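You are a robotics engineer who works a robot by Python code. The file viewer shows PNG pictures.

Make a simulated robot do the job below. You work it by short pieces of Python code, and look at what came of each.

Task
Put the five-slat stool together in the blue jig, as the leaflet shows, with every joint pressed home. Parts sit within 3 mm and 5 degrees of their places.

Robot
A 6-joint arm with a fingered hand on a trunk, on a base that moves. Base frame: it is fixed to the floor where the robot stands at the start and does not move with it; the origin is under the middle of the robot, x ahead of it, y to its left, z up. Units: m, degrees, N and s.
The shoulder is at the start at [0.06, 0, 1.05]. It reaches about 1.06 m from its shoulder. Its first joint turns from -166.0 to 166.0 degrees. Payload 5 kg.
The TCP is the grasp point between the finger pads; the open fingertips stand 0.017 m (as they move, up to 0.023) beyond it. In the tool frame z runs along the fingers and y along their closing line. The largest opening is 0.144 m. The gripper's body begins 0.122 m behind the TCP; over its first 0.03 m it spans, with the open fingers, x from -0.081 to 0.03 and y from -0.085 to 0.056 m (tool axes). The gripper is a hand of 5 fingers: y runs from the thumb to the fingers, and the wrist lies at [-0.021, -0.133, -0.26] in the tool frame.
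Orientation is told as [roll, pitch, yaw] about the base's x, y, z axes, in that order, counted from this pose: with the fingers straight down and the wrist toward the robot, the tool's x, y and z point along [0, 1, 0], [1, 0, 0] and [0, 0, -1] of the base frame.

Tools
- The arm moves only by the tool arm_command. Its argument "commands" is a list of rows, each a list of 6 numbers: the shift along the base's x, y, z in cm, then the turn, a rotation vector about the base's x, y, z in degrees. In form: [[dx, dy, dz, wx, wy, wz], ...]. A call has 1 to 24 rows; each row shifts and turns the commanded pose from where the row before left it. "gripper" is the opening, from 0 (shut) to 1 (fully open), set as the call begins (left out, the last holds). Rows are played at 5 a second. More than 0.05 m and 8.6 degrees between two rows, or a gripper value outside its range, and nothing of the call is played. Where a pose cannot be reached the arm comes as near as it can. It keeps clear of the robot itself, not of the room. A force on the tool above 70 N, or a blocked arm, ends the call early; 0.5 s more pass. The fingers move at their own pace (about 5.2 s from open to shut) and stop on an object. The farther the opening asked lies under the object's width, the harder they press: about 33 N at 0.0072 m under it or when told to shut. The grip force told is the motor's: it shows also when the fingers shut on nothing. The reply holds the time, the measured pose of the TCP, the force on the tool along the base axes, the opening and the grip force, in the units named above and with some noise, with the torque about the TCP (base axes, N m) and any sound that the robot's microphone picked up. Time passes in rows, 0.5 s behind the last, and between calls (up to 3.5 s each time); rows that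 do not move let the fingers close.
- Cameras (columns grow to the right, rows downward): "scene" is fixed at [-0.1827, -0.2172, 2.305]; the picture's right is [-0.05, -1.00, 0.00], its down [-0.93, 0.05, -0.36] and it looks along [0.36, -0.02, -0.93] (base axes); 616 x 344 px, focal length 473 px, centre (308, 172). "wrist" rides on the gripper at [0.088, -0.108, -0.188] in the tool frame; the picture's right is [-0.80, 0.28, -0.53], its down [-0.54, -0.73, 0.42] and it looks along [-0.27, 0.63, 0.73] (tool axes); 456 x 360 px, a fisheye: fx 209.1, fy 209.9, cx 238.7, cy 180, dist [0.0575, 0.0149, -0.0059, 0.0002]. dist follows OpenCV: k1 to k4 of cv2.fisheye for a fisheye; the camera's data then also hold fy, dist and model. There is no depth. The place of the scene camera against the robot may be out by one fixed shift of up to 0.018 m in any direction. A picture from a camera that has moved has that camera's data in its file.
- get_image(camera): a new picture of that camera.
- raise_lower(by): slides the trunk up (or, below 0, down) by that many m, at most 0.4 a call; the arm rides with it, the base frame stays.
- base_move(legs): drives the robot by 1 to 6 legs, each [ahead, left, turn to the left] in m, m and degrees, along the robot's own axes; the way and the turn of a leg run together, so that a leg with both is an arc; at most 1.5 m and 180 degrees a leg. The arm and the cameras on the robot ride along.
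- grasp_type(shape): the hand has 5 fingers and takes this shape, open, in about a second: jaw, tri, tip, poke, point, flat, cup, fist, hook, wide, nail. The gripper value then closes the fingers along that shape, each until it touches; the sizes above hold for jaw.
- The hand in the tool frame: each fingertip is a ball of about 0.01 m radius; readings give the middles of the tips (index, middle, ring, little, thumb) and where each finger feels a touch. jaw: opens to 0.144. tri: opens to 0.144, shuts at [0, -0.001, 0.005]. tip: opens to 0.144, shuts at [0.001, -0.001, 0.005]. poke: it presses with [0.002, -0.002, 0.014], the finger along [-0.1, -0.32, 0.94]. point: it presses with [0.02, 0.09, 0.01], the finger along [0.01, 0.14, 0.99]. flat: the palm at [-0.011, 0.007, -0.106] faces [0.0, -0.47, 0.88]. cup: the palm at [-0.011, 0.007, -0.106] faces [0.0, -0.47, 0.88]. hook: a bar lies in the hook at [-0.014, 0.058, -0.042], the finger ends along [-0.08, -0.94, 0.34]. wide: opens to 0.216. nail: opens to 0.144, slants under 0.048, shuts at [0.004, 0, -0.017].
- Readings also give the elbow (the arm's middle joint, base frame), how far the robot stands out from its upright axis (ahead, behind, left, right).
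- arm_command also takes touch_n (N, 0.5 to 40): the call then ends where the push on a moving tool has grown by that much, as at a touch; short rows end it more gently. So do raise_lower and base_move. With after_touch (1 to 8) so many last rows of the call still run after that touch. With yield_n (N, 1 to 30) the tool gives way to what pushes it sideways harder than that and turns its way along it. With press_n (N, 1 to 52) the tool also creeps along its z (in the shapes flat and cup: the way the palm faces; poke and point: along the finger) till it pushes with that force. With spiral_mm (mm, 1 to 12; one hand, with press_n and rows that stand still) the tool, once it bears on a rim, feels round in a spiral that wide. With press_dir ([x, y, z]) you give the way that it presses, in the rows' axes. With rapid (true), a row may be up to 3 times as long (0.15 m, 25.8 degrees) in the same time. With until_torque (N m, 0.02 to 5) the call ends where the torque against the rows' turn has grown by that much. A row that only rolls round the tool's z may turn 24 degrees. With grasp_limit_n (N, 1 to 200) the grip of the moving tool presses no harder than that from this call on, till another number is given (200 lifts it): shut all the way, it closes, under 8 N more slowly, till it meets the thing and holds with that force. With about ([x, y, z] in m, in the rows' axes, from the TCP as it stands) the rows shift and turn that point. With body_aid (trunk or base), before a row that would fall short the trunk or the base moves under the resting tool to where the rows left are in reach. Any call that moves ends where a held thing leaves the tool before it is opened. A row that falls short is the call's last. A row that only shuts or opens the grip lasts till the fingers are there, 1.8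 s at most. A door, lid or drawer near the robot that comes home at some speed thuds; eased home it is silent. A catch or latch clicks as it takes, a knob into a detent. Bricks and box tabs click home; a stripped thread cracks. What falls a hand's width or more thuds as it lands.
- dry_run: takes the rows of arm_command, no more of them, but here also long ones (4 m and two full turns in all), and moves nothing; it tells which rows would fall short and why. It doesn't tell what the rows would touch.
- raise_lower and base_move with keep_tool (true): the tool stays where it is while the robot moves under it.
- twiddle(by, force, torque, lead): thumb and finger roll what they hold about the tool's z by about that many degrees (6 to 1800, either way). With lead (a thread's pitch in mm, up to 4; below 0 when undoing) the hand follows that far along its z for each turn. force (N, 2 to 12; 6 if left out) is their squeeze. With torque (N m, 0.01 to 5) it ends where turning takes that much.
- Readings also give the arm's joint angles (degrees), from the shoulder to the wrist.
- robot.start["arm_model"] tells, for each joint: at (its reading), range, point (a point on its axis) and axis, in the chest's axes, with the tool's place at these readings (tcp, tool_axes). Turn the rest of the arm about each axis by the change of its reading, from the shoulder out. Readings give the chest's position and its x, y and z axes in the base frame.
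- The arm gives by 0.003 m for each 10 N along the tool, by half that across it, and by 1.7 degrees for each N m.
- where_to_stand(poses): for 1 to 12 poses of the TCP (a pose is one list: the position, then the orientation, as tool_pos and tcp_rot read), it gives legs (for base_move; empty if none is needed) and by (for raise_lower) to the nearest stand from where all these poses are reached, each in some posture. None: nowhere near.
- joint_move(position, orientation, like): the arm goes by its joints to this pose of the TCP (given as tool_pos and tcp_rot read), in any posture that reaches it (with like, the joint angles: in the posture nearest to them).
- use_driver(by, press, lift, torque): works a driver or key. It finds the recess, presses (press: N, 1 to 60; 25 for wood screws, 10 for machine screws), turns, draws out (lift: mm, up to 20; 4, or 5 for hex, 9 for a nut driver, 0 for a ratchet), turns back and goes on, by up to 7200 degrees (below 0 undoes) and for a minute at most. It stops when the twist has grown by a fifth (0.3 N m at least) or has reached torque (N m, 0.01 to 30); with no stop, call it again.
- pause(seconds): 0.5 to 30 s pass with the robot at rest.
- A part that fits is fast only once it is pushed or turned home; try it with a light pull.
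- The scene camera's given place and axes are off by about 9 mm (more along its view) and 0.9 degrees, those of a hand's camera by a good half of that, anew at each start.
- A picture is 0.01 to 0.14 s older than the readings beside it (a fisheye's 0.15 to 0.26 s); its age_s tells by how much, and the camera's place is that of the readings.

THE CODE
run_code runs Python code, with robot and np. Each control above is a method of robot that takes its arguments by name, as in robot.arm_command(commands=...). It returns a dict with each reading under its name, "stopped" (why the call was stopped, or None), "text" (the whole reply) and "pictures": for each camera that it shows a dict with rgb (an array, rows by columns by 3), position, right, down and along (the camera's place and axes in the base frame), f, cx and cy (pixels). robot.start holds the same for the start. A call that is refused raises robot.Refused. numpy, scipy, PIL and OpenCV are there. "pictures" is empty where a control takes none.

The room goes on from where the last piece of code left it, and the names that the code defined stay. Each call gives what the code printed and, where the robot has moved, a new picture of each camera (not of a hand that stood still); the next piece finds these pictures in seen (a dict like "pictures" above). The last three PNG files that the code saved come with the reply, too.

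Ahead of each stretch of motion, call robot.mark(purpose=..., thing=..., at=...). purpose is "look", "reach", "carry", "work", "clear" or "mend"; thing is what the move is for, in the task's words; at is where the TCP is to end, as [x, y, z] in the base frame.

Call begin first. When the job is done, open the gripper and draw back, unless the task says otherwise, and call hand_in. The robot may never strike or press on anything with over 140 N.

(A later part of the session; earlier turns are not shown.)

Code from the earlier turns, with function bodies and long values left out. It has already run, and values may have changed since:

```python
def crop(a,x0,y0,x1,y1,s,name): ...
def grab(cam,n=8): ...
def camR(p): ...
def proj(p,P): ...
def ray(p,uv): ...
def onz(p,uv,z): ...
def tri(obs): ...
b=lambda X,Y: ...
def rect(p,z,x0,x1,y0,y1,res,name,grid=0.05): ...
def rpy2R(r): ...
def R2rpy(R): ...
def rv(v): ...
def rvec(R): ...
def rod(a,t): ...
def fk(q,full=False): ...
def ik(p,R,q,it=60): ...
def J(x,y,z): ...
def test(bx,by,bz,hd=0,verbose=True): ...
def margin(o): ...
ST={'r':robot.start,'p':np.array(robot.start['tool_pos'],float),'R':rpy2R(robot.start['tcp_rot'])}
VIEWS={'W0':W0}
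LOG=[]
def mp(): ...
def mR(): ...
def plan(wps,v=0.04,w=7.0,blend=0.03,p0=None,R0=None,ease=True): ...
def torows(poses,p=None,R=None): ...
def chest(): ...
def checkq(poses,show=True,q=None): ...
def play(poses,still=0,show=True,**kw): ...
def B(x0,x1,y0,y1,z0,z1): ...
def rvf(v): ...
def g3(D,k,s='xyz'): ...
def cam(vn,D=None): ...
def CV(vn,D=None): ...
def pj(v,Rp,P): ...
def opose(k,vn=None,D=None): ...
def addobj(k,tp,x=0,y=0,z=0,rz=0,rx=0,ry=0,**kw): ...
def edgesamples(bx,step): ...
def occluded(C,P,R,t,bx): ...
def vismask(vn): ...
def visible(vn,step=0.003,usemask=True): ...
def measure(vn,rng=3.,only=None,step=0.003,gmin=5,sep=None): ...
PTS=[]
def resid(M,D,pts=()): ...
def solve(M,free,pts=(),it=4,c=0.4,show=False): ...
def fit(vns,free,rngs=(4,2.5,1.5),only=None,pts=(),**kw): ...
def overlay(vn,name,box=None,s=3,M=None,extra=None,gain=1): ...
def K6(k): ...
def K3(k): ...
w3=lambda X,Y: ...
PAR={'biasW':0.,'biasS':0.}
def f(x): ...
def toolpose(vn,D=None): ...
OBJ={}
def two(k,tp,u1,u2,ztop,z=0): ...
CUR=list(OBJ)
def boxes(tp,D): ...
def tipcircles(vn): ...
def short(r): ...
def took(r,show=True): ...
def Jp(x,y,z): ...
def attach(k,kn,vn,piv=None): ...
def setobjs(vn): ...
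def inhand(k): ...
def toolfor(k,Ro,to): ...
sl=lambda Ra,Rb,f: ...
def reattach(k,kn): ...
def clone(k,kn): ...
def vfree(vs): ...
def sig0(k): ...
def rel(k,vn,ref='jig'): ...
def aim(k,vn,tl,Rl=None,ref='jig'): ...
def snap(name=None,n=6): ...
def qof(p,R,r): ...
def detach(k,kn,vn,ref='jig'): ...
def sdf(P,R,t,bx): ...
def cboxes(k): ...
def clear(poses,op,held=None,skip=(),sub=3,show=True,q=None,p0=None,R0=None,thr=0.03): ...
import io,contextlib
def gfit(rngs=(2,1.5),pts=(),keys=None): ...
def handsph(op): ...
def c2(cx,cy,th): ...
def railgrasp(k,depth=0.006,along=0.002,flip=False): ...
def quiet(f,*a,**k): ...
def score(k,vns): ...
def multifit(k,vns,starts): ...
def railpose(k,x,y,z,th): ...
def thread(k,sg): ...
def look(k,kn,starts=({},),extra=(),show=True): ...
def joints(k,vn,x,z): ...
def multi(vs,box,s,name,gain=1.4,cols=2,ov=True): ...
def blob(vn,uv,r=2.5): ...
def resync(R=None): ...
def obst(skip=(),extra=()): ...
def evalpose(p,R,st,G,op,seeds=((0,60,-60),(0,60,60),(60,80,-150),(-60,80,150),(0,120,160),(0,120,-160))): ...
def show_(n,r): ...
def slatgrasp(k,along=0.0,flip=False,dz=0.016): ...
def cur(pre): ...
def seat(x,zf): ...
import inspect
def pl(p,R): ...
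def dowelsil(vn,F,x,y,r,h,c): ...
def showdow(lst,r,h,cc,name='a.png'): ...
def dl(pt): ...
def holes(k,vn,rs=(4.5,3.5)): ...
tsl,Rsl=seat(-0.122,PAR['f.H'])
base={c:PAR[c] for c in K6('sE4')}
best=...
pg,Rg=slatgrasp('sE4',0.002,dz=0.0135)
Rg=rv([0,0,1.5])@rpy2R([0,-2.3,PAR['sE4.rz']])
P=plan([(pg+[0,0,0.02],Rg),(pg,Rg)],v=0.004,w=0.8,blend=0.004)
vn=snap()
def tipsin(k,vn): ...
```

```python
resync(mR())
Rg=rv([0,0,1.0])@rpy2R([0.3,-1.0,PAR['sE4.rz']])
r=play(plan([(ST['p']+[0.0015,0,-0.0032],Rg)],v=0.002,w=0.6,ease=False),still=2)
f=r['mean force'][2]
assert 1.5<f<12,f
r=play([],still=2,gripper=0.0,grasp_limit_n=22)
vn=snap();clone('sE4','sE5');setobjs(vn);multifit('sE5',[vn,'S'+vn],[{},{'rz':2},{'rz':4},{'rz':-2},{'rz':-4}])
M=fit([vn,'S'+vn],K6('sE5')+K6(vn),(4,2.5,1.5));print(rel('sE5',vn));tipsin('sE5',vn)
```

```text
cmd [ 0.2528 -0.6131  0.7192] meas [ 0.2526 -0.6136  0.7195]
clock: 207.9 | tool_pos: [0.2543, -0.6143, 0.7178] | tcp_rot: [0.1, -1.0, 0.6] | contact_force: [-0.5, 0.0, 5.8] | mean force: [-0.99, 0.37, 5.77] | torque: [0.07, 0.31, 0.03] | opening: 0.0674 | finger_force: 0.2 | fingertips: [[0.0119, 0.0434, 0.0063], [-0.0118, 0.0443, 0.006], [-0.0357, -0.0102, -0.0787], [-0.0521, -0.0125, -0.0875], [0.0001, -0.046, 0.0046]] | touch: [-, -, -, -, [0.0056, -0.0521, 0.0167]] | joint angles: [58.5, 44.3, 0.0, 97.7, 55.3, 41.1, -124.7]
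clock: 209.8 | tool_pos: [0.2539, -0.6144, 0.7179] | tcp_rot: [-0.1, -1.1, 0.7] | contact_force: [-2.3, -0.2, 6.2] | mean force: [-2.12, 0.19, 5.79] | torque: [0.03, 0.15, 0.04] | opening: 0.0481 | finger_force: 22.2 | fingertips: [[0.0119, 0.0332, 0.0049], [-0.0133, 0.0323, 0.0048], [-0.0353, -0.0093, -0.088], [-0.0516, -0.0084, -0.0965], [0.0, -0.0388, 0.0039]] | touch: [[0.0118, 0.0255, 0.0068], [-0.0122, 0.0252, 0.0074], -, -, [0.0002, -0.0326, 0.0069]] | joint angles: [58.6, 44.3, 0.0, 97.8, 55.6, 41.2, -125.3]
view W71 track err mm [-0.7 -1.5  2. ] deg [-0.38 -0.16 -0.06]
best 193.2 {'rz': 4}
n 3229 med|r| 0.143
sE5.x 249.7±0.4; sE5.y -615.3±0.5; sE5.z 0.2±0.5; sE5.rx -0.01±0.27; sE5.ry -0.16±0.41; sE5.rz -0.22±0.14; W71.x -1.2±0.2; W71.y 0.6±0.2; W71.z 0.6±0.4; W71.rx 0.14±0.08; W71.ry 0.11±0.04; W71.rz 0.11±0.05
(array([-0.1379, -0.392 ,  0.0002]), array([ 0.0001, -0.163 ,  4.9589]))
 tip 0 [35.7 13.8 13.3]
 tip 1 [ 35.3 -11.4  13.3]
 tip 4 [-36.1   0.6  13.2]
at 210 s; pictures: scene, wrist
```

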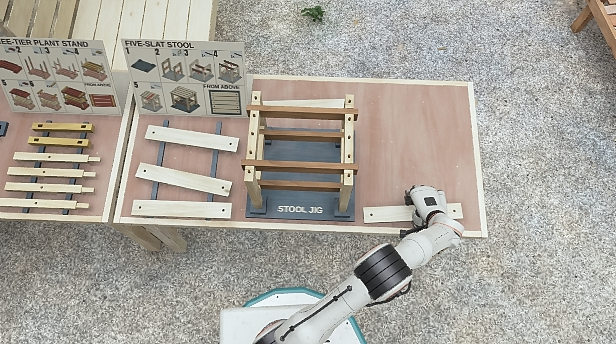

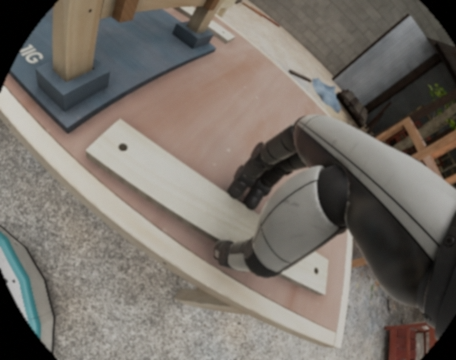

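```python
Rg=rv([0,0,1.0])@rpy2R([0.2,0.9,PAR['sE4.rz']])
r=play(plan([(ST['p']+[0,0,-0.0028],Rg)],v=0.002,w=0.7,ease=False),still=2,gripper=0.0,grasp_limit_n=6)
vn=snap();M=fit([vn,'S'+vn],K3('sE5')+K6(vn),(4,2.5,1.5));tipsin('sE5',vn)
```

```text
clock: 211.1 | tool_pos: [0.2549, -0.6143, 0.7168] | tcp_rot: [0.0, 0.3, 0.4] | contact_force: [-0.4, -0.7, 6.8] | mean force: [-1.18, -0.41, 6.47] | torque: [0.0, 0.03, -0.01] | opening: 0.0501 | finger_force: 6.6 | fingertips: [[0.0119, 0.0332, 0.0049], [-0.0115, 0.032, 0.0054], [-0.0347, -0.0061, -0.0928], [-0.053, -0.0074, -0.1003], [-0.0005, -0.0397, 0.0047]] | touch: [[0.0145, 0.026, 0.0084], [-0.0123, 0.0256, 0.0069], -, -, [0.0008, -0.0338, 0.0064]] | joint angles: [57.9, 44.4, 0.0, 97.1, 53.2, 40.2, -121.4]
view W72 track err mm [-0.2 -0.8  3.8] deg [-0.14 -0.59 -0.41]
n 3182 med|r| 0.142
sE5.x 250.2±0.2; sE5.y -615.2±0.2; sE5.rz -0.30±0.07; W72.x -0.3±0.2; W72.y -0.0±0.2; W72.z 0.6±0.2; W72.rx 0.21±0.05; W72.ry 0.09±0.04; W72.rz -0.05±0.05
 tip 0 [36.6 13.5 11.5]
 tip 1 [35.6 -9.9 10.9]
 tip 4 [-36.1   0.3  12.3]
at 211 s; pictures: scene, wrist
```

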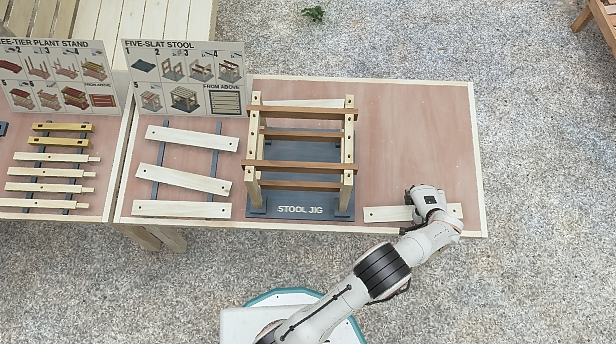

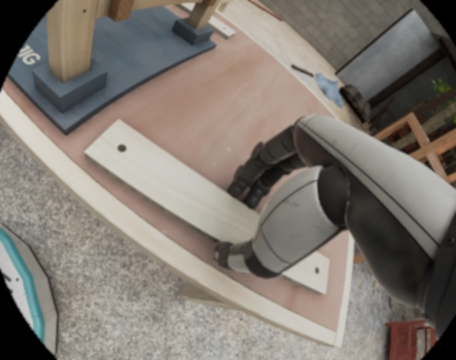

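```python
p0=ST['p'].copy();R0=ST['R'].copy()
attach('sE5','sEj',vn,piv=[0,0.002,0.011])
robot.mark(purpose='carry',thing='first slat',at=[float(x) for x in railpose('sEj',*tsl,0)[0]])
P=[(p0,R0)]*2+plan([(p0+[0,0,0.014],None)],v=0.004)
r=play(P,still=2,gripper=0.0,grasp_limit_n=16)
if not r['stopped']:
    vn=look('sEj','sEk',starts=[{},{'ry':2},{'ry':-2},{'rz':2},{'rz':-2}]);holes('sEk',vn);tipsin('sEk',vn)
```

```text
clock: 213.1 | tool_pos: [0.2544, -0.6127, 0.727] | tcp_rot: [0.2, 0.4, 0.3] | contact_force: [-0.8, -0.4, -0.9] | mean force: [0.04, 0.3, -1.29] | torque: [0.04, 0.01, -0.04] | opening: 0.0474 | finger_force: 16.3 | fingertips: [[0.0119, 0.0332, 0.0049], [-0.0127, 0.0323, 0.0062], [-0.0352, -0.0068, -0.0936], [-0.0518, -0.0082, -0.1003], [-0.0004, -0.0385, 0.0046]] | touch: [[0.0119, 0.0247, 0.0059], [-0.0129, 0.0249, 0.0059], -, -, [0.0, -0.0304, 0.0065]] | joint angles: [57.9, 43.1, 0.0, 97.5, 51.8, 40.6, -120.0]
view W73 track err mm [-0.2  0.2 -0.5] deg [ 0.   -0.46 -0.49]
best 203.1 {'ry': 2}
n 3183 med|r| 0.131
sEk.x 1.0±0.4; sEk.y -2.7±0.2; sEk.z 6.4±0.3; sEk.rx -0.42±0.36; sEk.ry 0.66±0.20; sEk.rz 0.78±0.11; W73.x 0.2±0.2; W73.y 0.6±0.2; W73.z 0.1±0.4; W73.rx -0.03±0.08; W73.ry -0.01±0.05; W73.rz -0.03±0.05
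in jig mm [-136.3 -389.8    8.6] deg [ 0.57 -0.52  4.03]
 end 1 [-146.4 -245.4   10. ]
 end -1 [-126.1 -534.2    7.2]
 hole 1 [  0.  144.4  12.4]
 hole -1 [  -0.1 -144.6   12.4]
 tip 0 [35.7 13.8 11.8]
 tip 1 [ 35.4 -10.8  10.7]
 tip 4 [-35.7  -0.2  13.4]
at 213 s; pictures: scene, wrist, a.png
```

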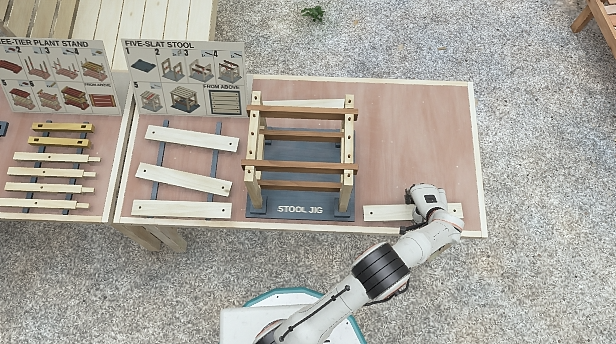

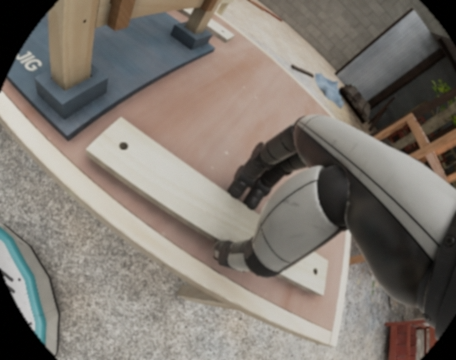

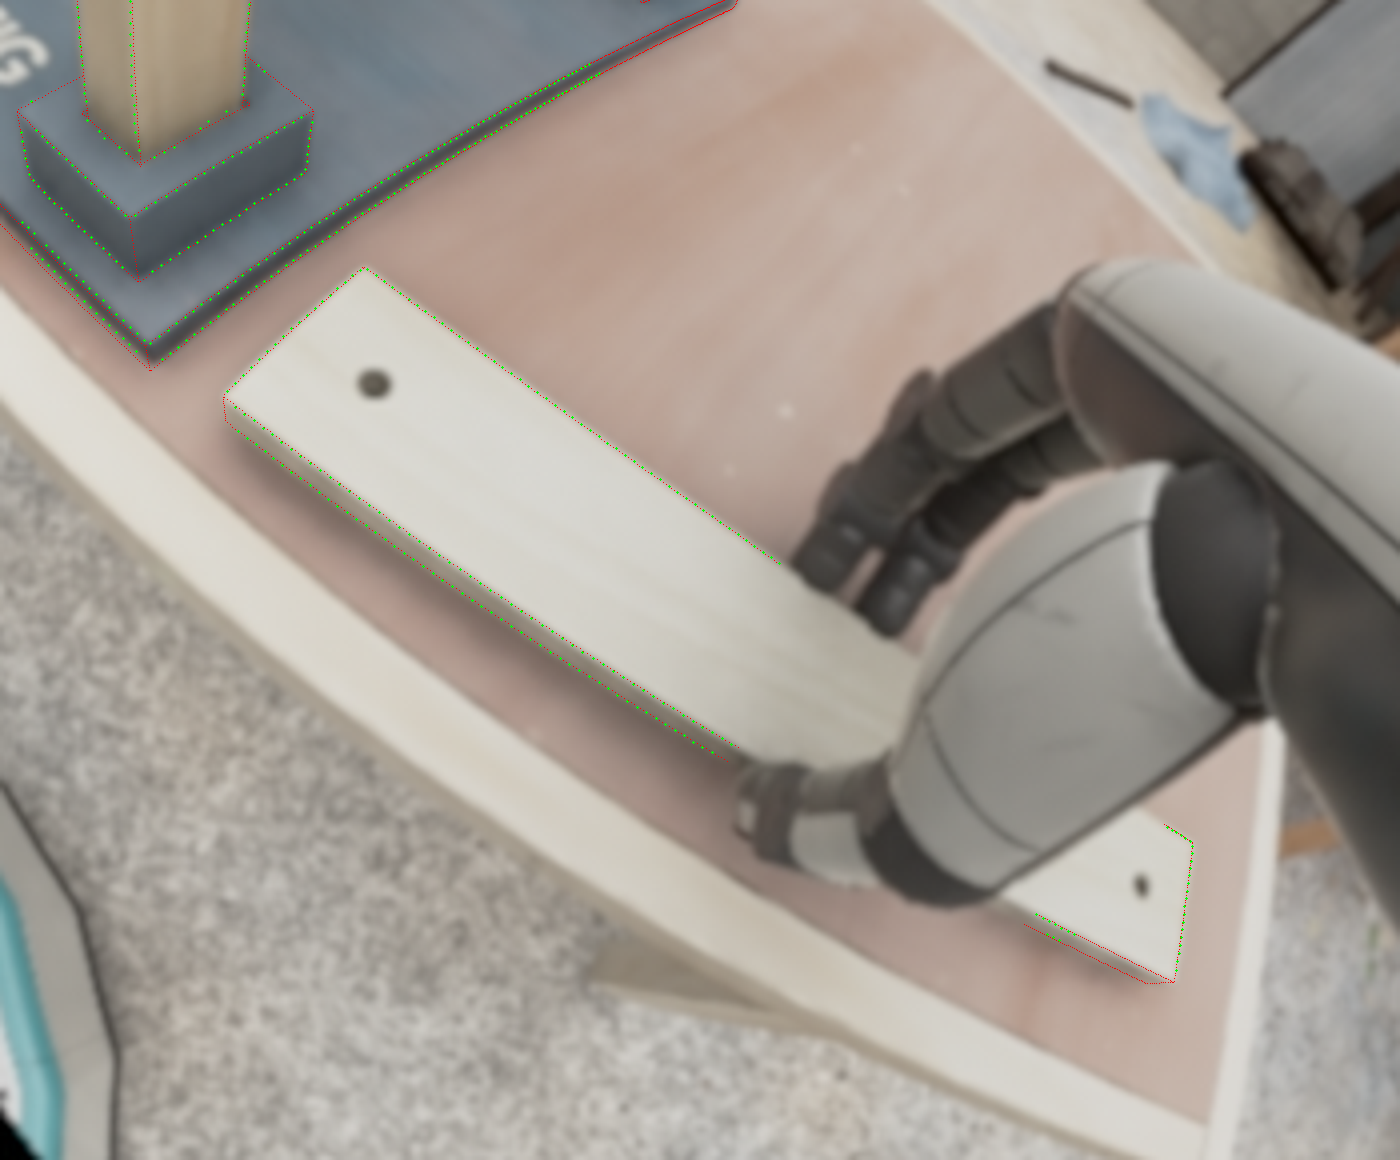

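```python
uv0=[blob(vn,proj(CV(vn),h),rr) for h,rr in zip(holes('sEk',vn),(4.5,3.5))]
r=took(robot.pause(seconds=2.0))
if not r['stopped']:
    vn=look('sEk','sEl',show=False);hs=holes('sEl',vn);tipsin('sEl',vn)
    print([blob(vn,proj(CV(vn),h),rr)-u for h,rr,u in zip(hs,(4.5,3.5),uv0)])
```

```text
hole 1 [  0.  144.4  12.4]
 hole -1 [  -0.1 -144.6   12.4]
clock: 215.1 | tool_pos: [0.2545, -0.6127, 0.7269] | tcp_rot: [0.2, 0.4, 0.3] | contact_force: [-0.1, -0.2, -1.3] | mean force: [-0.13, 0.0, -1.27] | torque: [0.0, 0.0, -0.01] | opening: 0.048 | finger_force: 16.6 | fingertips: [[0.0119, 0.0332, 0.0049], [-0.0115, 0.0324, 0.0066], [-0.0362, -0.005, -0.0926], [-0.0518, -0.0082, -0.1003], [-0.0007, -0.0389, 0.0041]] | touch: [[0.0121, 0.0252, 0.0063], [-0.0124, 0.0256, 0.0063], -, -, [0.0001, -0.0307, 0.0059]] | joint angles: [57.9, 43.1, 0.0, 97.5, 51.8, 40.6, -120.0]
view W74 track err mm [-0.1  0.1 -0.5] deg [-0.   -0.46 -0.48]
n 3192 med|r| 0.13
sEl.x 0.9±0.4; sEl.y -2.9±0.2; sEl.z 6.0±0.3; sEl.rx 0.49±0.35; sEl.ry -0.14±0.21; sEl.rz -0.20±0.11; W74.x 0.3±0.2; W74.y 0.7±0.2; W74.z 0.1±0.4; W74.rx -0.01±0.08; W74.ry -0.01±0.05; W74.rz -0.03±0.05
in jig mm [-136.3 -389.9    9.1] deg [ 0.42 -0.04  4.24]
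 end 1 [-147.  -245.5   10.1]
 end -1 [-125.6 -534.3    8. ]
 hole 1 [ -0.  144.6  12.4]
 hole -1 [  -0.1 -144.5   12.4]
 tip 0 [35.9 13.7 11.7]
 tip 1 [35.6 -9.7 10.1]
 tip 4 [-35.9  -0.3  13.2]
[array([-0.4913,  0.3057]), array([ 0.4492, -0.3322])]
at 215 s; pictures: scene, wrist
```

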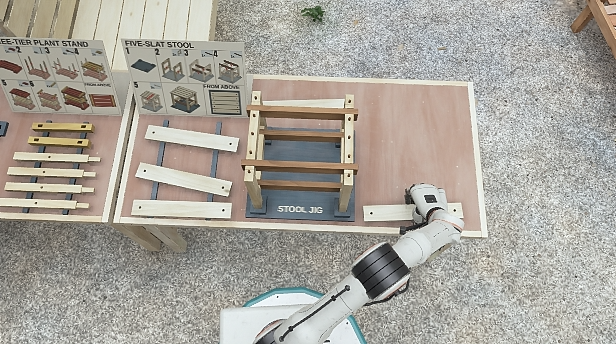

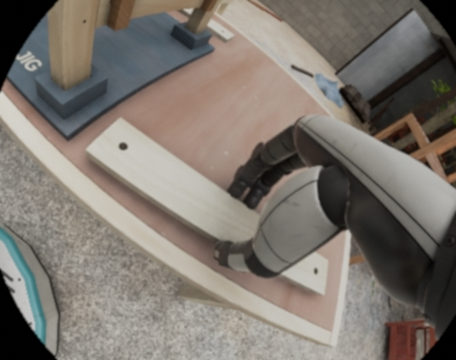

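```python
def handsph(op):
    h=op/2+0.01;S=[]
    def seg(a,b,r1,r2,n,nm):
        for f in np.linspace(0,1,n): S.append((*(np.array(a)*(1-f)+np.array(b)*f),r1*(1-f)+r2*f,nm))
    for x0,x1,dz,dy in[(.012,.018,0,-.006),(-.012,-.012,0,0)]:
        t=(x0,h,.007+dz);d=(x0*.8+x1*.2,h*.9+.024+dy,-.013+dz);pp=(x0*.5+x1*.5,.55*h+.05+dy,-.05+dz/2);m=(x1,.046,-.10)
        seg(t,d,.01,.011,3,0);seg(d,pp,.011,.013,4,1);seg(pp,m,.013,.015,5,1)
    for x0,x1 in[(-.036,-.038),(-.055,-.066)]:
        seg((x0,-.008,-.09),(x0,-.01,-.06),.01,.011,3,1);seg((x0,-.01,-.06),(x1,.02,-.055),.011,.013,3,1);seg((x1,.02,-.055),(x1,.046,-.10),.013,.015,4,1)
    t=(0,-h-.002,.006);d=(0,-h*.85-.02,-.024);pp=(0,-.45*h-.042,-.065);m=(.003,-.04,-.10)
    seg(t,d,.0105,.013,3,0);seg(d,pp,.013,.016,4,2);seg(pp,m,.018,.027,4,2)
    for x0,x1 in[(.012,.002),(-.012,-.012),(-.036,-.03),(-.06,-.047)]: seg((x0,.035,-.108),(x1,-.045,-.145),.022,.03,6,3)
    seg((-.021,-.06,-.163),(-.021,-.133,-.26),.038,.048,6,4)
    seg((.01,-.07,-.18),(.09,-.113,-.2),.012,.012,7,5);seg((.085,-.112,-.19),(.093,-.118,-.207),.018,.02,2,5)
    return np.array(S)
def soft(wps,n=24,blend=0.05,ramp=5,p0=None,R0=None,w=0.35):
    F=plan(wps,v=0.002,w=w,blend=blend,ease=False,p0=p0,R0=R0);F=[(ST['p'] if p0 is None else p0,ST['R'] if R0 is None else R0)]+F
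    i=np.arange(n);wt=np.minimum(1,np.minimum((i+.7)/ramp,(n-i-.3)/ramp));u=np.cumsum(wt)/wt.sum()*(len(F)-1);out=[]
    for x in u:
        a=min(int(x),len(F)-2);f=min(x-a,1);out.append((F[a][0]*(1-f)+F[a+1][0]*f,sl(F[a][1],F[a+1][1],f)))
    return out
wps=[aim('sEl',vn,[-0.125,-0.39,0.355],rvf([0,0,2])),aim('sEl',vn,tsl+[0,-0.02,0.046],Rsl),aim('sEl',vn,tsl+[0,0,0.025],Rsl)]
P=soft(wps,24,0.05);w,_=clear(P,0.052,'sEl')
print(robot.dry_run(commands=torows(P))['text'][:100])
```

```text
0 [-0.133 -0.389  0.032] [  58.   43.   97.   50.   41. -119.] dq2  held-table 10 tips-table 11 held-jig 28
1 [-0.133 -0.389  0.045] [  58.   41.   97.   48.   42. -117.] dq1  held-table 18 tips-table 19 held-jig 30
2 [-0.132 -0.389  0.066] [  58.   39.   98.   46.   43. -114.] dq2  held-table 33
3 [-0.131 -0.389  0.094] [  58.   36.   98.   42.   45. -111.] dq3  held-jig 51
4 [-0.13  -0.389  0.13 ] [  58.   33.   97.   38.   47. -106.] dq4  held-RLN2 50
5 [-0.129 -0.389  0.168] [  57.   29.   96.   33.   50. -102.] dq4  held-RLN2 50
6 [-0.128 -0.389  0.207] [ 57.  26.  95.  29.  54. -98.] dq4  held-RLN2 55
7 [-0.126 -0.389  0.245] [ 57.  24.  93.  25.  57. -95.] dq4  held-RUN 54
8 [-0.125 -0.389  0.284] [ 57.  22.  90.  21.  62. -92.] dq4  held-RUN 48
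9 [-0.124 -0.389  0.322] [ 57.  20.  87.  18.  66. -90.] dq4  held-RUN 47
10 [-0.123 -0.384  0.355] [ 56.  19.  84.  15.  70. -87.] dq3  held-RUN 46
11 [-0.122 -0.361  0.371] [ 55.  15.  86.  14.  69. -85.] dq3  held-RUN 46
12 [-0.122 -0.325  0.373] [ 52.  11.  92.  15.  66. -82.] dq5  held-FR3 34
13 [-0.121 -0.286  0.373] [ 49.   6.  97.  15.  63. -78.] dq5  held-FR3 33
14 [-0.121 -0.248  0.373] [ 45.   2. 102.  14.  60. -73.] dq4  held-FR3 38
15 [-0.121 -0.21   0.373] [ 42.  -1. 106.  14.  58. -68.] dq5  held-FR3 39
16 [-0.12  -0.171  0.374] [ 37.  -5. 110.  12.  55. -62.] dq5  tips-FR3 38
17 [-0.12  -0.133  0.374] [ 32.  -8. 113.  10.  52. -56.] dq6  tips-FR3 37
18 [-0.12  -0.094  0.374] [ 27. -11. 115.   7.  50. -48.] dq7  tips-FR3 39
19 [-0.12  -0.058  0.374] [ 22. -13. 117.   3.  48. -40.] dq8  held-FR3 42
20 [-0.119 -0.032  0.37 ] [ 18. -14. 119.   0.  47. -33.] dq6  held-FL3 31
21 [-0.119 -0.014  0.363] [ 15. -14. 120.  -2.  45. -29.] dq4  held-FL3 25
22 [-0.119 -0.004  0.357] [ 13. -14. 121.  -2.  44. -26.] dq2  held-FL3 24 tips-RUN 28 held-RUN 28 held-FR3 29
23 [-0.119  0.     0.354] [ 13. -14. 121.  -3.  43. -25.] dq1  held-FL3 25 tips-RUN 25 held-RUN 25 held-FR3 26
every row is in reach
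fingertips at the last pose, as now bent (base frame): [[0.338, -0.216, 1.049]
at 215 s; pictures: scene, wrist
```

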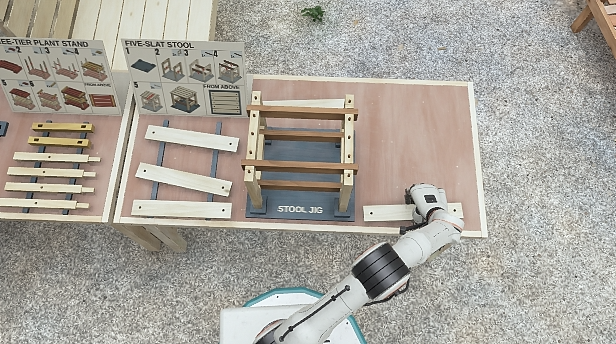

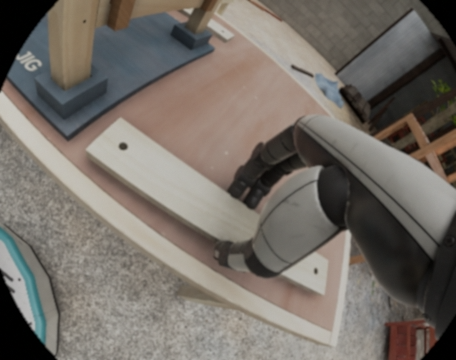

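```python
def djoints(k,vn,x):
    R,t=opose(k,vn)
    for s,pre in((1,'FL'),(-1,'FR')):
        F=[f for f in VIEWS[vn]['objs'] if f.startswith(pre)][0];Rf_,tf=opose(F,vn)
        print(' hole-dowel',F,((Rf_.T@(t+R@[0,s*PAR['sy'],0]-tf)-[x,0,PAR['f.H']])*1e3).round(1))
r=play(P)
ST5=[{},{'ry':2},{'ry':-2},{'rz':2},{'rz':-2}]
if not r['stopped']:
    clone('FL3','FL4');clone('FR3','FR4')
    vn=look('sEl','sEm',starts=ST5);holes('sEm',vn);tipsin('sEm',vn);djoints('sEm',vn,-0.122)
```

```text
clock: 221.1 | tool_pos: [0.3037, -0.2264, 1.054] | tcp_rot: [-0.1, 0.8, -4.2] | contact_force: [0.7, 0.2, -1.4] | torque: [0.01, -0.01, 0.03] | opening: 0.048 | finger_force: 15.5 | fingertips: [[0.0119, 0.0332, 0.0049], [-0.0115, 0.0324, 0.0066], [-0.0362, -0.005, -0.0926], [-0.0518, -0.0082, -0.1003], [-0.0007, -0.0389, 0.0041]] | touch: [[0.0128, 0.0257, 0.0067], [-0.0122, 0.0249, 0.0064], -, -, [-0.0002, -0.0318, 0.0064]] | joint angles: [12.7, -13.7, 0.0, 121.3, -3.0, 42.6, -24.4]
view W75 track err mm [-0.5 -0.1 -0.7] deg [ 0.03 -0.13 -0.46]
best 164.4 {'ry': -2}
n 3302 med|r| 0.115
sEm.x 1.0±0.4; sEm.y -4.1±0.2; sEm.z 3.9±0.3; sEm.rx -0.09±0.37; sEm.ry -0.87±0.21; sEm.rz 0.10±0.10; W75.x 0.9±0.2; W75.y -0.6±0.1; W75.z 0.1±0.2; W75.rx -0.12±0.04; W75.ry -0.09±0.04; W75.rz 0.46±0.03
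in jig mm [-123.    -1.7  338.3] deg [-0.93  0.13  0.14]
 end 1 [-123.4  143.1  335.9]
 end -1 [-122.7 -146.4  340.6]
 hole 1 [ -0.1 144.6  12.4]
 hole -1 [  -0.6 -139.5   12.4]
 tip 0 [37.  13.7  9.7]
 tip 1 [36.7 -9.7  7.8]
 tip 4 [-34.8  -0.5  11.1]
 hole-dowel FL4 [-1.9 -1.7 24.6]
 hole-dowel FR4 [ 0.3 -1.6 29.3]
at 221 s; pictures: scene, wrist, a.png
```

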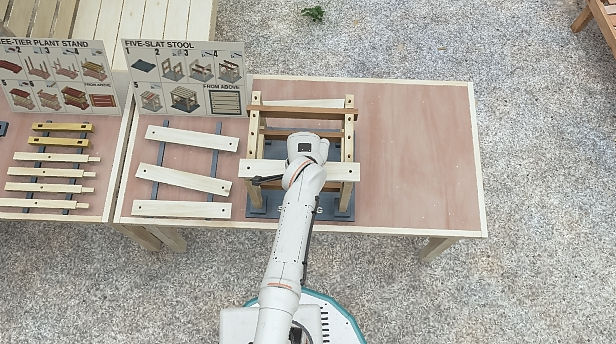

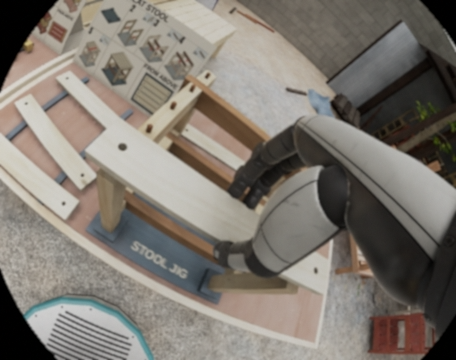

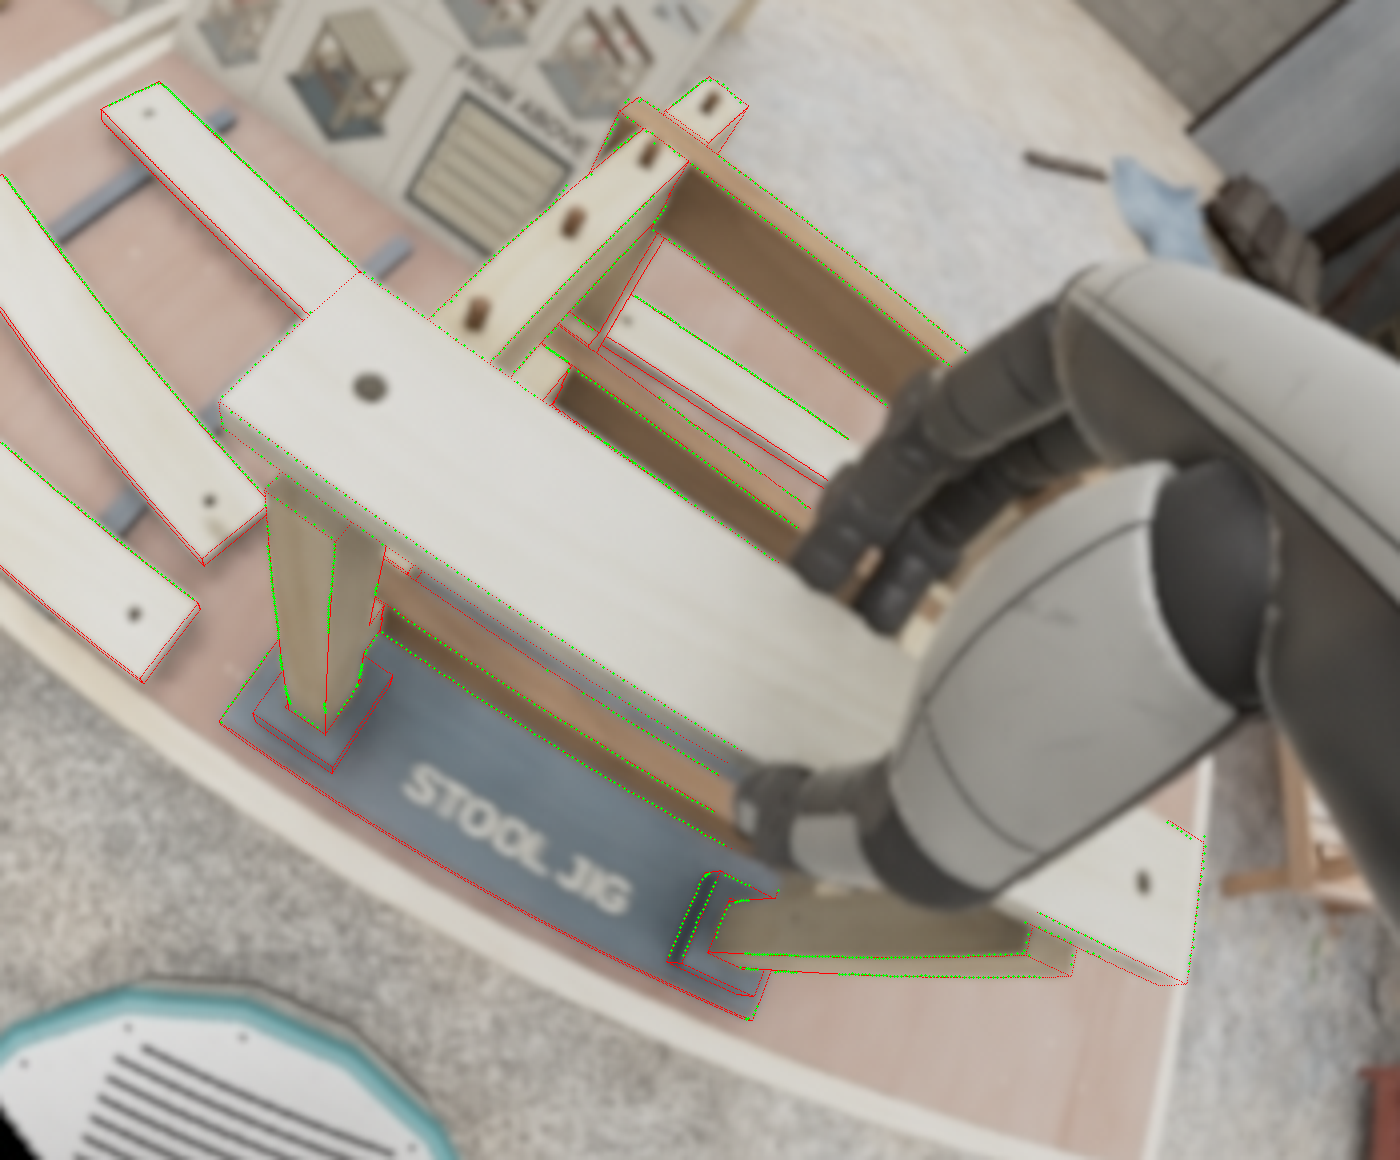

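```python
def blob2(vn,uv,r=5):
    """centroid of a dark spot on a light ground, in linear light"""
    a=(np.clip(VIEWS[vn]['rgb'],0,255)/255)**2.2;a=a.mean(2);uv=np.array(uv,float)
    for i in range(4):
        x0,y0=int(uv[0]),int(uv[1]);n=int(r)+3;yy,xx=np.mgrid[y0-n:y0+n+1,x0-n:x0+n+1];p=a[yy,xx];dx=xx+.5-uv[0];dy=yy+.5-uv[1];d=np.hypot(dx,dy)
        m=(d>r)&(d<r+1.3);bg=np.median(p[m]);w=np.clip(1-p/bg-0.08,0,None)*np.clip(r+.5-d,0,1)
        uv=np.array([(w*(xx+.5)).sum(),(w*(yy+.5)).sum()])/w.sum()
    return uv
def holeuv(k,vn):
    R,t=opose(k,vn);return [blob2(vn,proj(CV(vn),t+R@[0,s*PAR['sy'],PAR['s.t']]),rr) for s,rr in((1,6.5),(-1,5))]
for k,v in(('sE5','W72'),('sEk','W73'),('sEl','W74'),('sEm','W75')):
    R,t=opose(k,v);u=holeuv(k,v);print(v,u,[proj(CV(v),t+R@[0,s*PAR['sy'],PAR['s.t']])-uu for s,uu in zip((1,-1),u)],inhand(k)[1],rvec(inhand(k)[0]@inhand('sEl')[0].T))  if OBJ[k].get('par')=='tool' else print(v,u)
multi(['W74','W75'],(75,105,165,185),8,'a.png',gain=1,ov=False)
multi(['W74','W75'],(270,235,345,310),9,'b.png',gain=1,ov=False)
crop(VIEWS['SW75']['rgb'],230,130,370,200,10,'c.png')
```

```text
W72 [array([121.9482, 148.3117]), array([317.0717, 270.6353])]
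W73 [array([123.654, 146.103]), array([315.4312, 271.5367])] [array([-0.2451, -0.1657]), array([ 0.0756, -0.0614])] [-0.001  -0.0026  0.0174] [-0.4915  0.1411  0.2034]
W74 [array([123.2226, 146.4341]), array([315.8824, 271.1948])] [array([-0.1641, -0.1023]), array([ 0.1439, -0.0122])] [-0.0011 -0.0029  0.017 ] [0. 0. 0.]
W75 [array([122.5622, 147.0429]), array([315.8742, 270.7647])] [array([-0.1259, -0.1639]), array([2.3861, 0.9295])] [-0.0011 -0.004   0.0149] [-0.0928 -0.8678  0.0984]
at 221 s; pictures: t.png, b.png, c.png
```

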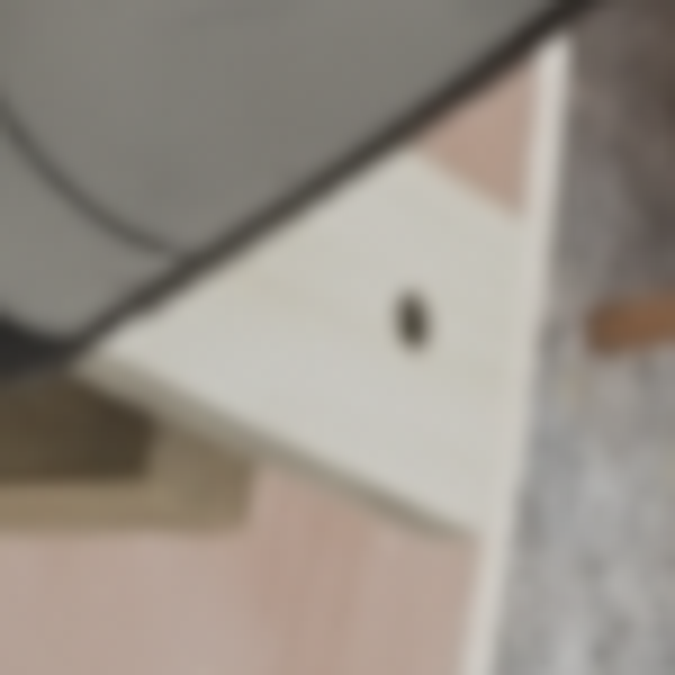

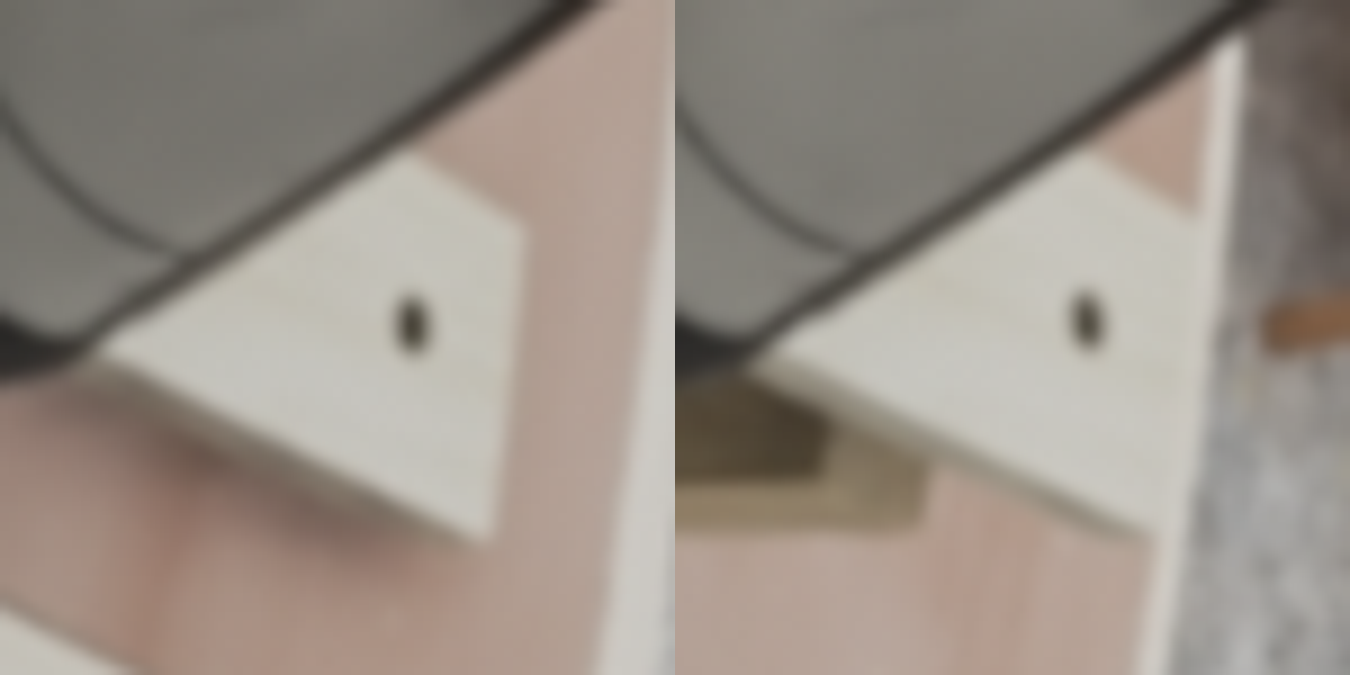

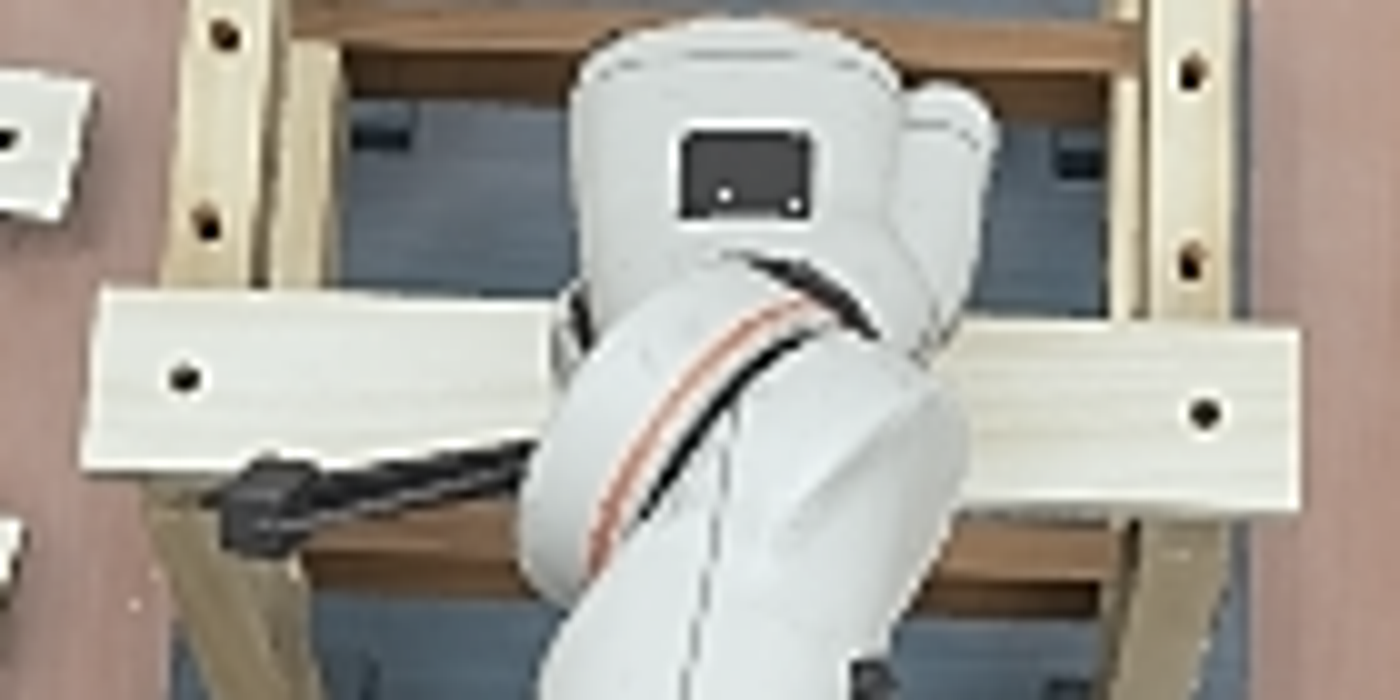

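```python
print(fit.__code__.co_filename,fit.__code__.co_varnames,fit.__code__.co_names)
import dis,types
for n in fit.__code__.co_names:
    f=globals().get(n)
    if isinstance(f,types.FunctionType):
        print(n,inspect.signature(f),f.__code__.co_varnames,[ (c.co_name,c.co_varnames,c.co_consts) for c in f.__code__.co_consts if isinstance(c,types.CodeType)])
print(type(M),len(M),[(type(x),getattr(x,'shape',x)) for x in (M[0] if isinstance(M,list) else list(M.items())[0])])
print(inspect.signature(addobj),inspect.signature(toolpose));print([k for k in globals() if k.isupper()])
```

```text
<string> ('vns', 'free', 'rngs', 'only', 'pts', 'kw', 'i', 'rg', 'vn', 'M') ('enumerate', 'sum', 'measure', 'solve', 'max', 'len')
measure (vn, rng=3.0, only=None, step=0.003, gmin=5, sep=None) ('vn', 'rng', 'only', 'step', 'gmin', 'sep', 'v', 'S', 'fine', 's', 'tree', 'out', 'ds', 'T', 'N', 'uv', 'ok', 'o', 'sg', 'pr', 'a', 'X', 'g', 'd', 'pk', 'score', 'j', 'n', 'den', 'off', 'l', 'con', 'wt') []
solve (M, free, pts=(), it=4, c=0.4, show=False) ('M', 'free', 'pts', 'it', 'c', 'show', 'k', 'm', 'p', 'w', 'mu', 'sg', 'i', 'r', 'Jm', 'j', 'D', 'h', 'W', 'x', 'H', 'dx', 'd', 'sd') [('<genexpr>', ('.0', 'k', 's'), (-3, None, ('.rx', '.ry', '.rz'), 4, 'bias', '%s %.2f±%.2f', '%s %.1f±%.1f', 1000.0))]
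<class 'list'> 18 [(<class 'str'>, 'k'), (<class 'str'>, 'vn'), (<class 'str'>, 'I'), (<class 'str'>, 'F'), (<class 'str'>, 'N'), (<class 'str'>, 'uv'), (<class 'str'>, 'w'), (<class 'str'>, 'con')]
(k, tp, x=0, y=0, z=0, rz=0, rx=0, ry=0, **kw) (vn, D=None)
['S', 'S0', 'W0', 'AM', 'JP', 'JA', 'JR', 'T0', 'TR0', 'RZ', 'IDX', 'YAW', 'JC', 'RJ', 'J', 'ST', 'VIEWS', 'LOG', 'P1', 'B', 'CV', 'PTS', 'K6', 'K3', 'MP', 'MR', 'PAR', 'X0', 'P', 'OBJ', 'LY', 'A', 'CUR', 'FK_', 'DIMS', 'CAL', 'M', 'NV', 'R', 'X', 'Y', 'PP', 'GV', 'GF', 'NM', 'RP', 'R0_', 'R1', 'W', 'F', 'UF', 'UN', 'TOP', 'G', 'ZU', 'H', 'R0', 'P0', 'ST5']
at 221 s; pictures: none, as the robot has not moved
```

```python
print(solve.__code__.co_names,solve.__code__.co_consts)
print(str(PTS)[:400])
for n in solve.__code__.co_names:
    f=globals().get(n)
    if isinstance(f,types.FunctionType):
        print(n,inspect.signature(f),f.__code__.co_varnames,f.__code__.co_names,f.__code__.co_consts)
s=io.StringIO();dis.dis(solve,file=s,depth=0);print(' '.join(l.split('(')[-1].rstrip(')') if '(' in l else l.split()[1] if len(l.split())>1 else '\n' for l in s.getvalue().split('\n'))[:2500])
```

```text
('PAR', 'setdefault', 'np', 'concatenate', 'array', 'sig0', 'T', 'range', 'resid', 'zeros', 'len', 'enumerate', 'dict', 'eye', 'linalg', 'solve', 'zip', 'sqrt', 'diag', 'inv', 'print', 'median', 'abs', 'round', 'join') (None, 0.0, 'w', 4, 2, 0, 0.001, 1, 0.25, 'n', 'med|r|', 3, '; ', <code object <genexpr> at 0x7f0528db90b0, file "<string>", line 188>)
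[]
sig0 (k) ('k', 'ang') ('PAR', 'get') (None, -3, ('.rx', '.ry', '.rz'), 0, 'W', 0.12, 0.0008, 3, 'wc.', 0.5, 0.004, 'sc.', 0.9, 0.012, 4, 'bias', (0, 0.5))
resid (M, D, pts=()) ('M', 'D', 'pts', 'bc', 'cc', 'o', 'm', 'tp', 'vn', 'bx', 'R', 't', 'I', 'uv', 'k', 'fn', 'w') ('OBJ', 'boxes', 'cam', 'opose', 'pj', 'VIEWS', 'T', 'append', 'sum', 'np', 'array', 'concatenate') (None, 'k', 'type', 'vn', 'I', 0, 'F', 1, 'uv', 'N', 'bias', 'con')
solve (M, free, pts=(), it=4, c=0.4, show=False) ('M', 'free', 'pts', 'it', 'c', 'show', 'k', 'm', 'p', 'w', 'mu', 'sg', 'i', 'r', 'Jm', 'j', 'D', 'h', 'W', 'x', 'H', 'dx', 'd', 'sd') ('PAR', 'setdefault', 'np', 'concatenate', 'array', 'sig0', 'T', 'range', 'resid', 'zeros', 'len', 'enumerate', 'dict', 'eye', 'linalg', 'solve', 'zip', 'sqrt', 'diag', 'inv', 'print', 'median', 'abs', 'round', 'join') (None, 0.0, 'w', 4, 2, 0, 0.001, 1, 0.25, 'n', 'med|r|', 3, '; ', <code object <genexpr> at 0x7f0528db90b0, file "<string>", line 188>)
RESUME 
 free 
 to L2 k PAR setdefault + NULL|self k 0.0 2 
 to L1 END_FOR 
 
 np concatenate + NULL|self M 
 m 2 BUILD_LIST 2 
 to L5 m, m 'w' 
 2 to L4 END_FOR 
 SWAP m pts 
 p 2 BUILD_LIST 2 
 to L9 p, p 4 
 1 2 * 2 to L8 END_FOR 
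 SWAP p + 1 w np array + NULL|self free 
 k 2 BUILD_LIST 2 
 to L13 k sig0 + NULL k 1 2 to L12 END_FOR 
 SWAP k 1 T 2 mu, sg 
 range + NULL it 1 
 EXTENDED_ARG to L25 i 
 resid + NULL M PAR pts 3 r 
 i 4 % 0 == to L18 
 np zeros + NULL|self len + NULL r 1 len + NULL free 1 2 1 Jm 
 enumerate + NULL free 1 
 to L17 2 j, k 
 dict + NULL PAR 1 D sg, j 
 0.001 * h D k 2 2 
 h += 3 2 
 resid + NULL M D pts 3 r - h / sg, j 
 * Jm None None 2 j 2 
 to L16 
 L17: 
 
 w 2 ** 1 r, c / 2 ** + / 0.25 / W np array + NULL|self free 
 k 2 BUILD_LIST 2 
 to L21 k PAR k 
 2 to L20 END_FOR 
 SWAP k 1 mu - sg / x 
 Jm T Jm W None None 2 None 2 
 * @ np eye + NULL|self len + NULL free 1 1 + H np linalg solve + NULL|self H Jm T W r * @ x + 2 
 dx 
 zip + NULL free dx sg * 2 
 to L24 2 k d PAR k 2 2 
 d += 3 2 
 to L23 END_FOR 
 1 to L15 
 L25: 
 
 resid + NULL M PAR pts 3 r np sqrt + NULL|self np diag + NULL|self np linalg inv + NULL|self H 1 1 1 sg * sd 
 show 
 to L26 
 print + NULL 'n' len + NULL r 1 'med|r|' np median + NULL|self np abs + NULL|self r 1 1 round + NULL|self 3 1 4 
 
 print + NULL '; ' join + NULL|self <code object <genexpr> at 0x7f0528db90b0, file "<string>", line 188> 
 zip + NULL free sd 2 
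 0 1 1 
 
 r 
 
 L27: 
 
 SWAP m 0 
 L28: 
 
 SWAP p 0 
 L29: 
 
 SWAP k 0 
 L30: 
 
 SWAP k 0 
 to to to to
at 221 s; pictures: none, as the robot has not moved
```

```python
def holepts(k,vn,w=4,ws=2.5,scene=True):
    R,t=opose(k,vn);out=[]
    for s,rr in((1,6.5),(-1,5)):
        fn=(lambda s:(lambda D:np.array([0,s*D['sy'],D['s.t']])))(s);X=t+R@fn(PAR)
        for v,r_,w_ in((vn,rr,w),)+((('S'+vn,2.8,ws),) if scene else ()):
            u0=proj(CV(v),X)
            try:
                with np.errstate(all='ignore'): u=blob2(v,u0,r_)
                if np.linalg.norm(u-u0)<(4 if v==vn else 1.5): out.append((v,k,fn,u,w_))
            except Exception: pass
    return out
def seth(k,src):
    R,t=inhand(src);OBJ[k]['R0']=R
    for c,v in zip(['x','y','z','rx','ry','rz'],[*(t+R@OBJ[k]['piv']),0,0,0]): PAR[k+'.'+c]=v
seth('sEm','sEl');pts=holepts('sEm',vn);print(resid([],PAR,pts).reshape(-1,2))
FF=lambda:[cur(f)+'.'+c for f in('FL','FR') for c in('x','y','rx','rz')]
M=fit([vn,'S'+vn],K6('sEm')+K6(vn),(1.5,1.2),pts=pts);print(resid([],PAR,pts).reshape(-1,2))
tipsin('sEm',vn);djoints('sEm',vn,-0.122)
M=fit([vn,'S'+vn],K6('sEm')+K6(vn)+FF(),(1.5,1.2),pts=pts);print(resid([],PAR,pts).reshape(-1,2))
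tipsin('sEm',vn);djoints('sEm',vn,-0.122)
print({k:round(PAR[k]*(1 if 'r' in k[-2:] else 1e3),2) for k in K6('FL3')+K6('FR3')})
```

```text
[[ 0.4962 -0.7111]
 [-0.2003 -0.0385]
 [ 0.1522  0.4179]
 [-0.0052 -0.215 ]]
n 3297 med|r| 0.117
sEm.x 0.8±0.2; sEm.y -3.0±0.1; sEm.z 6.2±0.3; sEm.rx -0.30±0.33; sEm.ry 0.13±0.17; sEm.rz -0.35±0.09; W75.x 0.9±0.2; W75.y -0.7±0.1; W75.z 0.1±0.2; W75.rx -0.11±0.04; W75.ry -0.09±0.04; W75.rz 0.46±0.03
[[ 0.0391 -0.0919]
 [-0.1698  0.2646]
 [-0.0061  0.0066]
 [ 0.0445 -0.3945]]
 tip 0 [36.1 13.7 11.7]
 tip 1 [35.6 -9.8 10.1]
 tip 4 [-35.8   0.1  13.6]
 hole-dowel FL4 [-1.9 -1.7 24.9]
 hole-dowel FR4 [ 2.4 -1.7 24.4]
n 3288 med|r| 0.111
sEm.x 0.7±0.2; sEm.y -3.0±0.1; sEm.z 6.1±0.3; sEm.rx -0.28±0.33; sEm.ry 0.14±0.17; sEm.rz -0.35±0.10; W75.x 1.0±0.2; W75.y -0.7±0.2; W75.z 0.0±0.2; W75.rx -0.10±0.04; W75.ry -0.08±0.04; W75.rz 0.46±0.03; FL4.x 0.4±0.3; FL4.y 145.2±0.6; FL4.rx 0.11±0.13; FL4.rz -0.05±0.10; FR4.x -0.4±0.3; FR4.y -145.7±1.3; FR4.rx -0.18±0.26; FR4.rz -0.27±0.18
[[ 0.0373 -0.0918]
 [-0.1623  0.2583]
 [-0.0055  0.0045]
 [ 0.0495 -0.3979]]
 tip 0 [36.1 13.7 11.7]
 tip 1 [35.6 -9.7 10.1]
 tip 4 [-35.8   0.1  13.5]
 hole-dowel FL4 [-1.5 -1.7 24.9]
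 hole-dowel FR4 [ 2.6 -2.4 24.3]
{'FL3.x': np.float64(0.78), 'FL3.y': np.float64(145.25), 'FL3.z': np.float64(12.11), 'FL3.rx': np.float64(0.1), 'FL3.ry': np.float64(-0.05), 'FL3.rz': np.float64(-0.04), 'FR3.x': np.float64(-0.31), 'FR3.y': np.float64(-144.97), 'FR3.z': np.float64(12.31), 'FR3.rx': np.float64(0.0), 'FR3.ry': np.float64(-0.11), 'FR3.rz': np.float64(-0.06)}
at 221 s; pictures: none, as the robot has not moved
```

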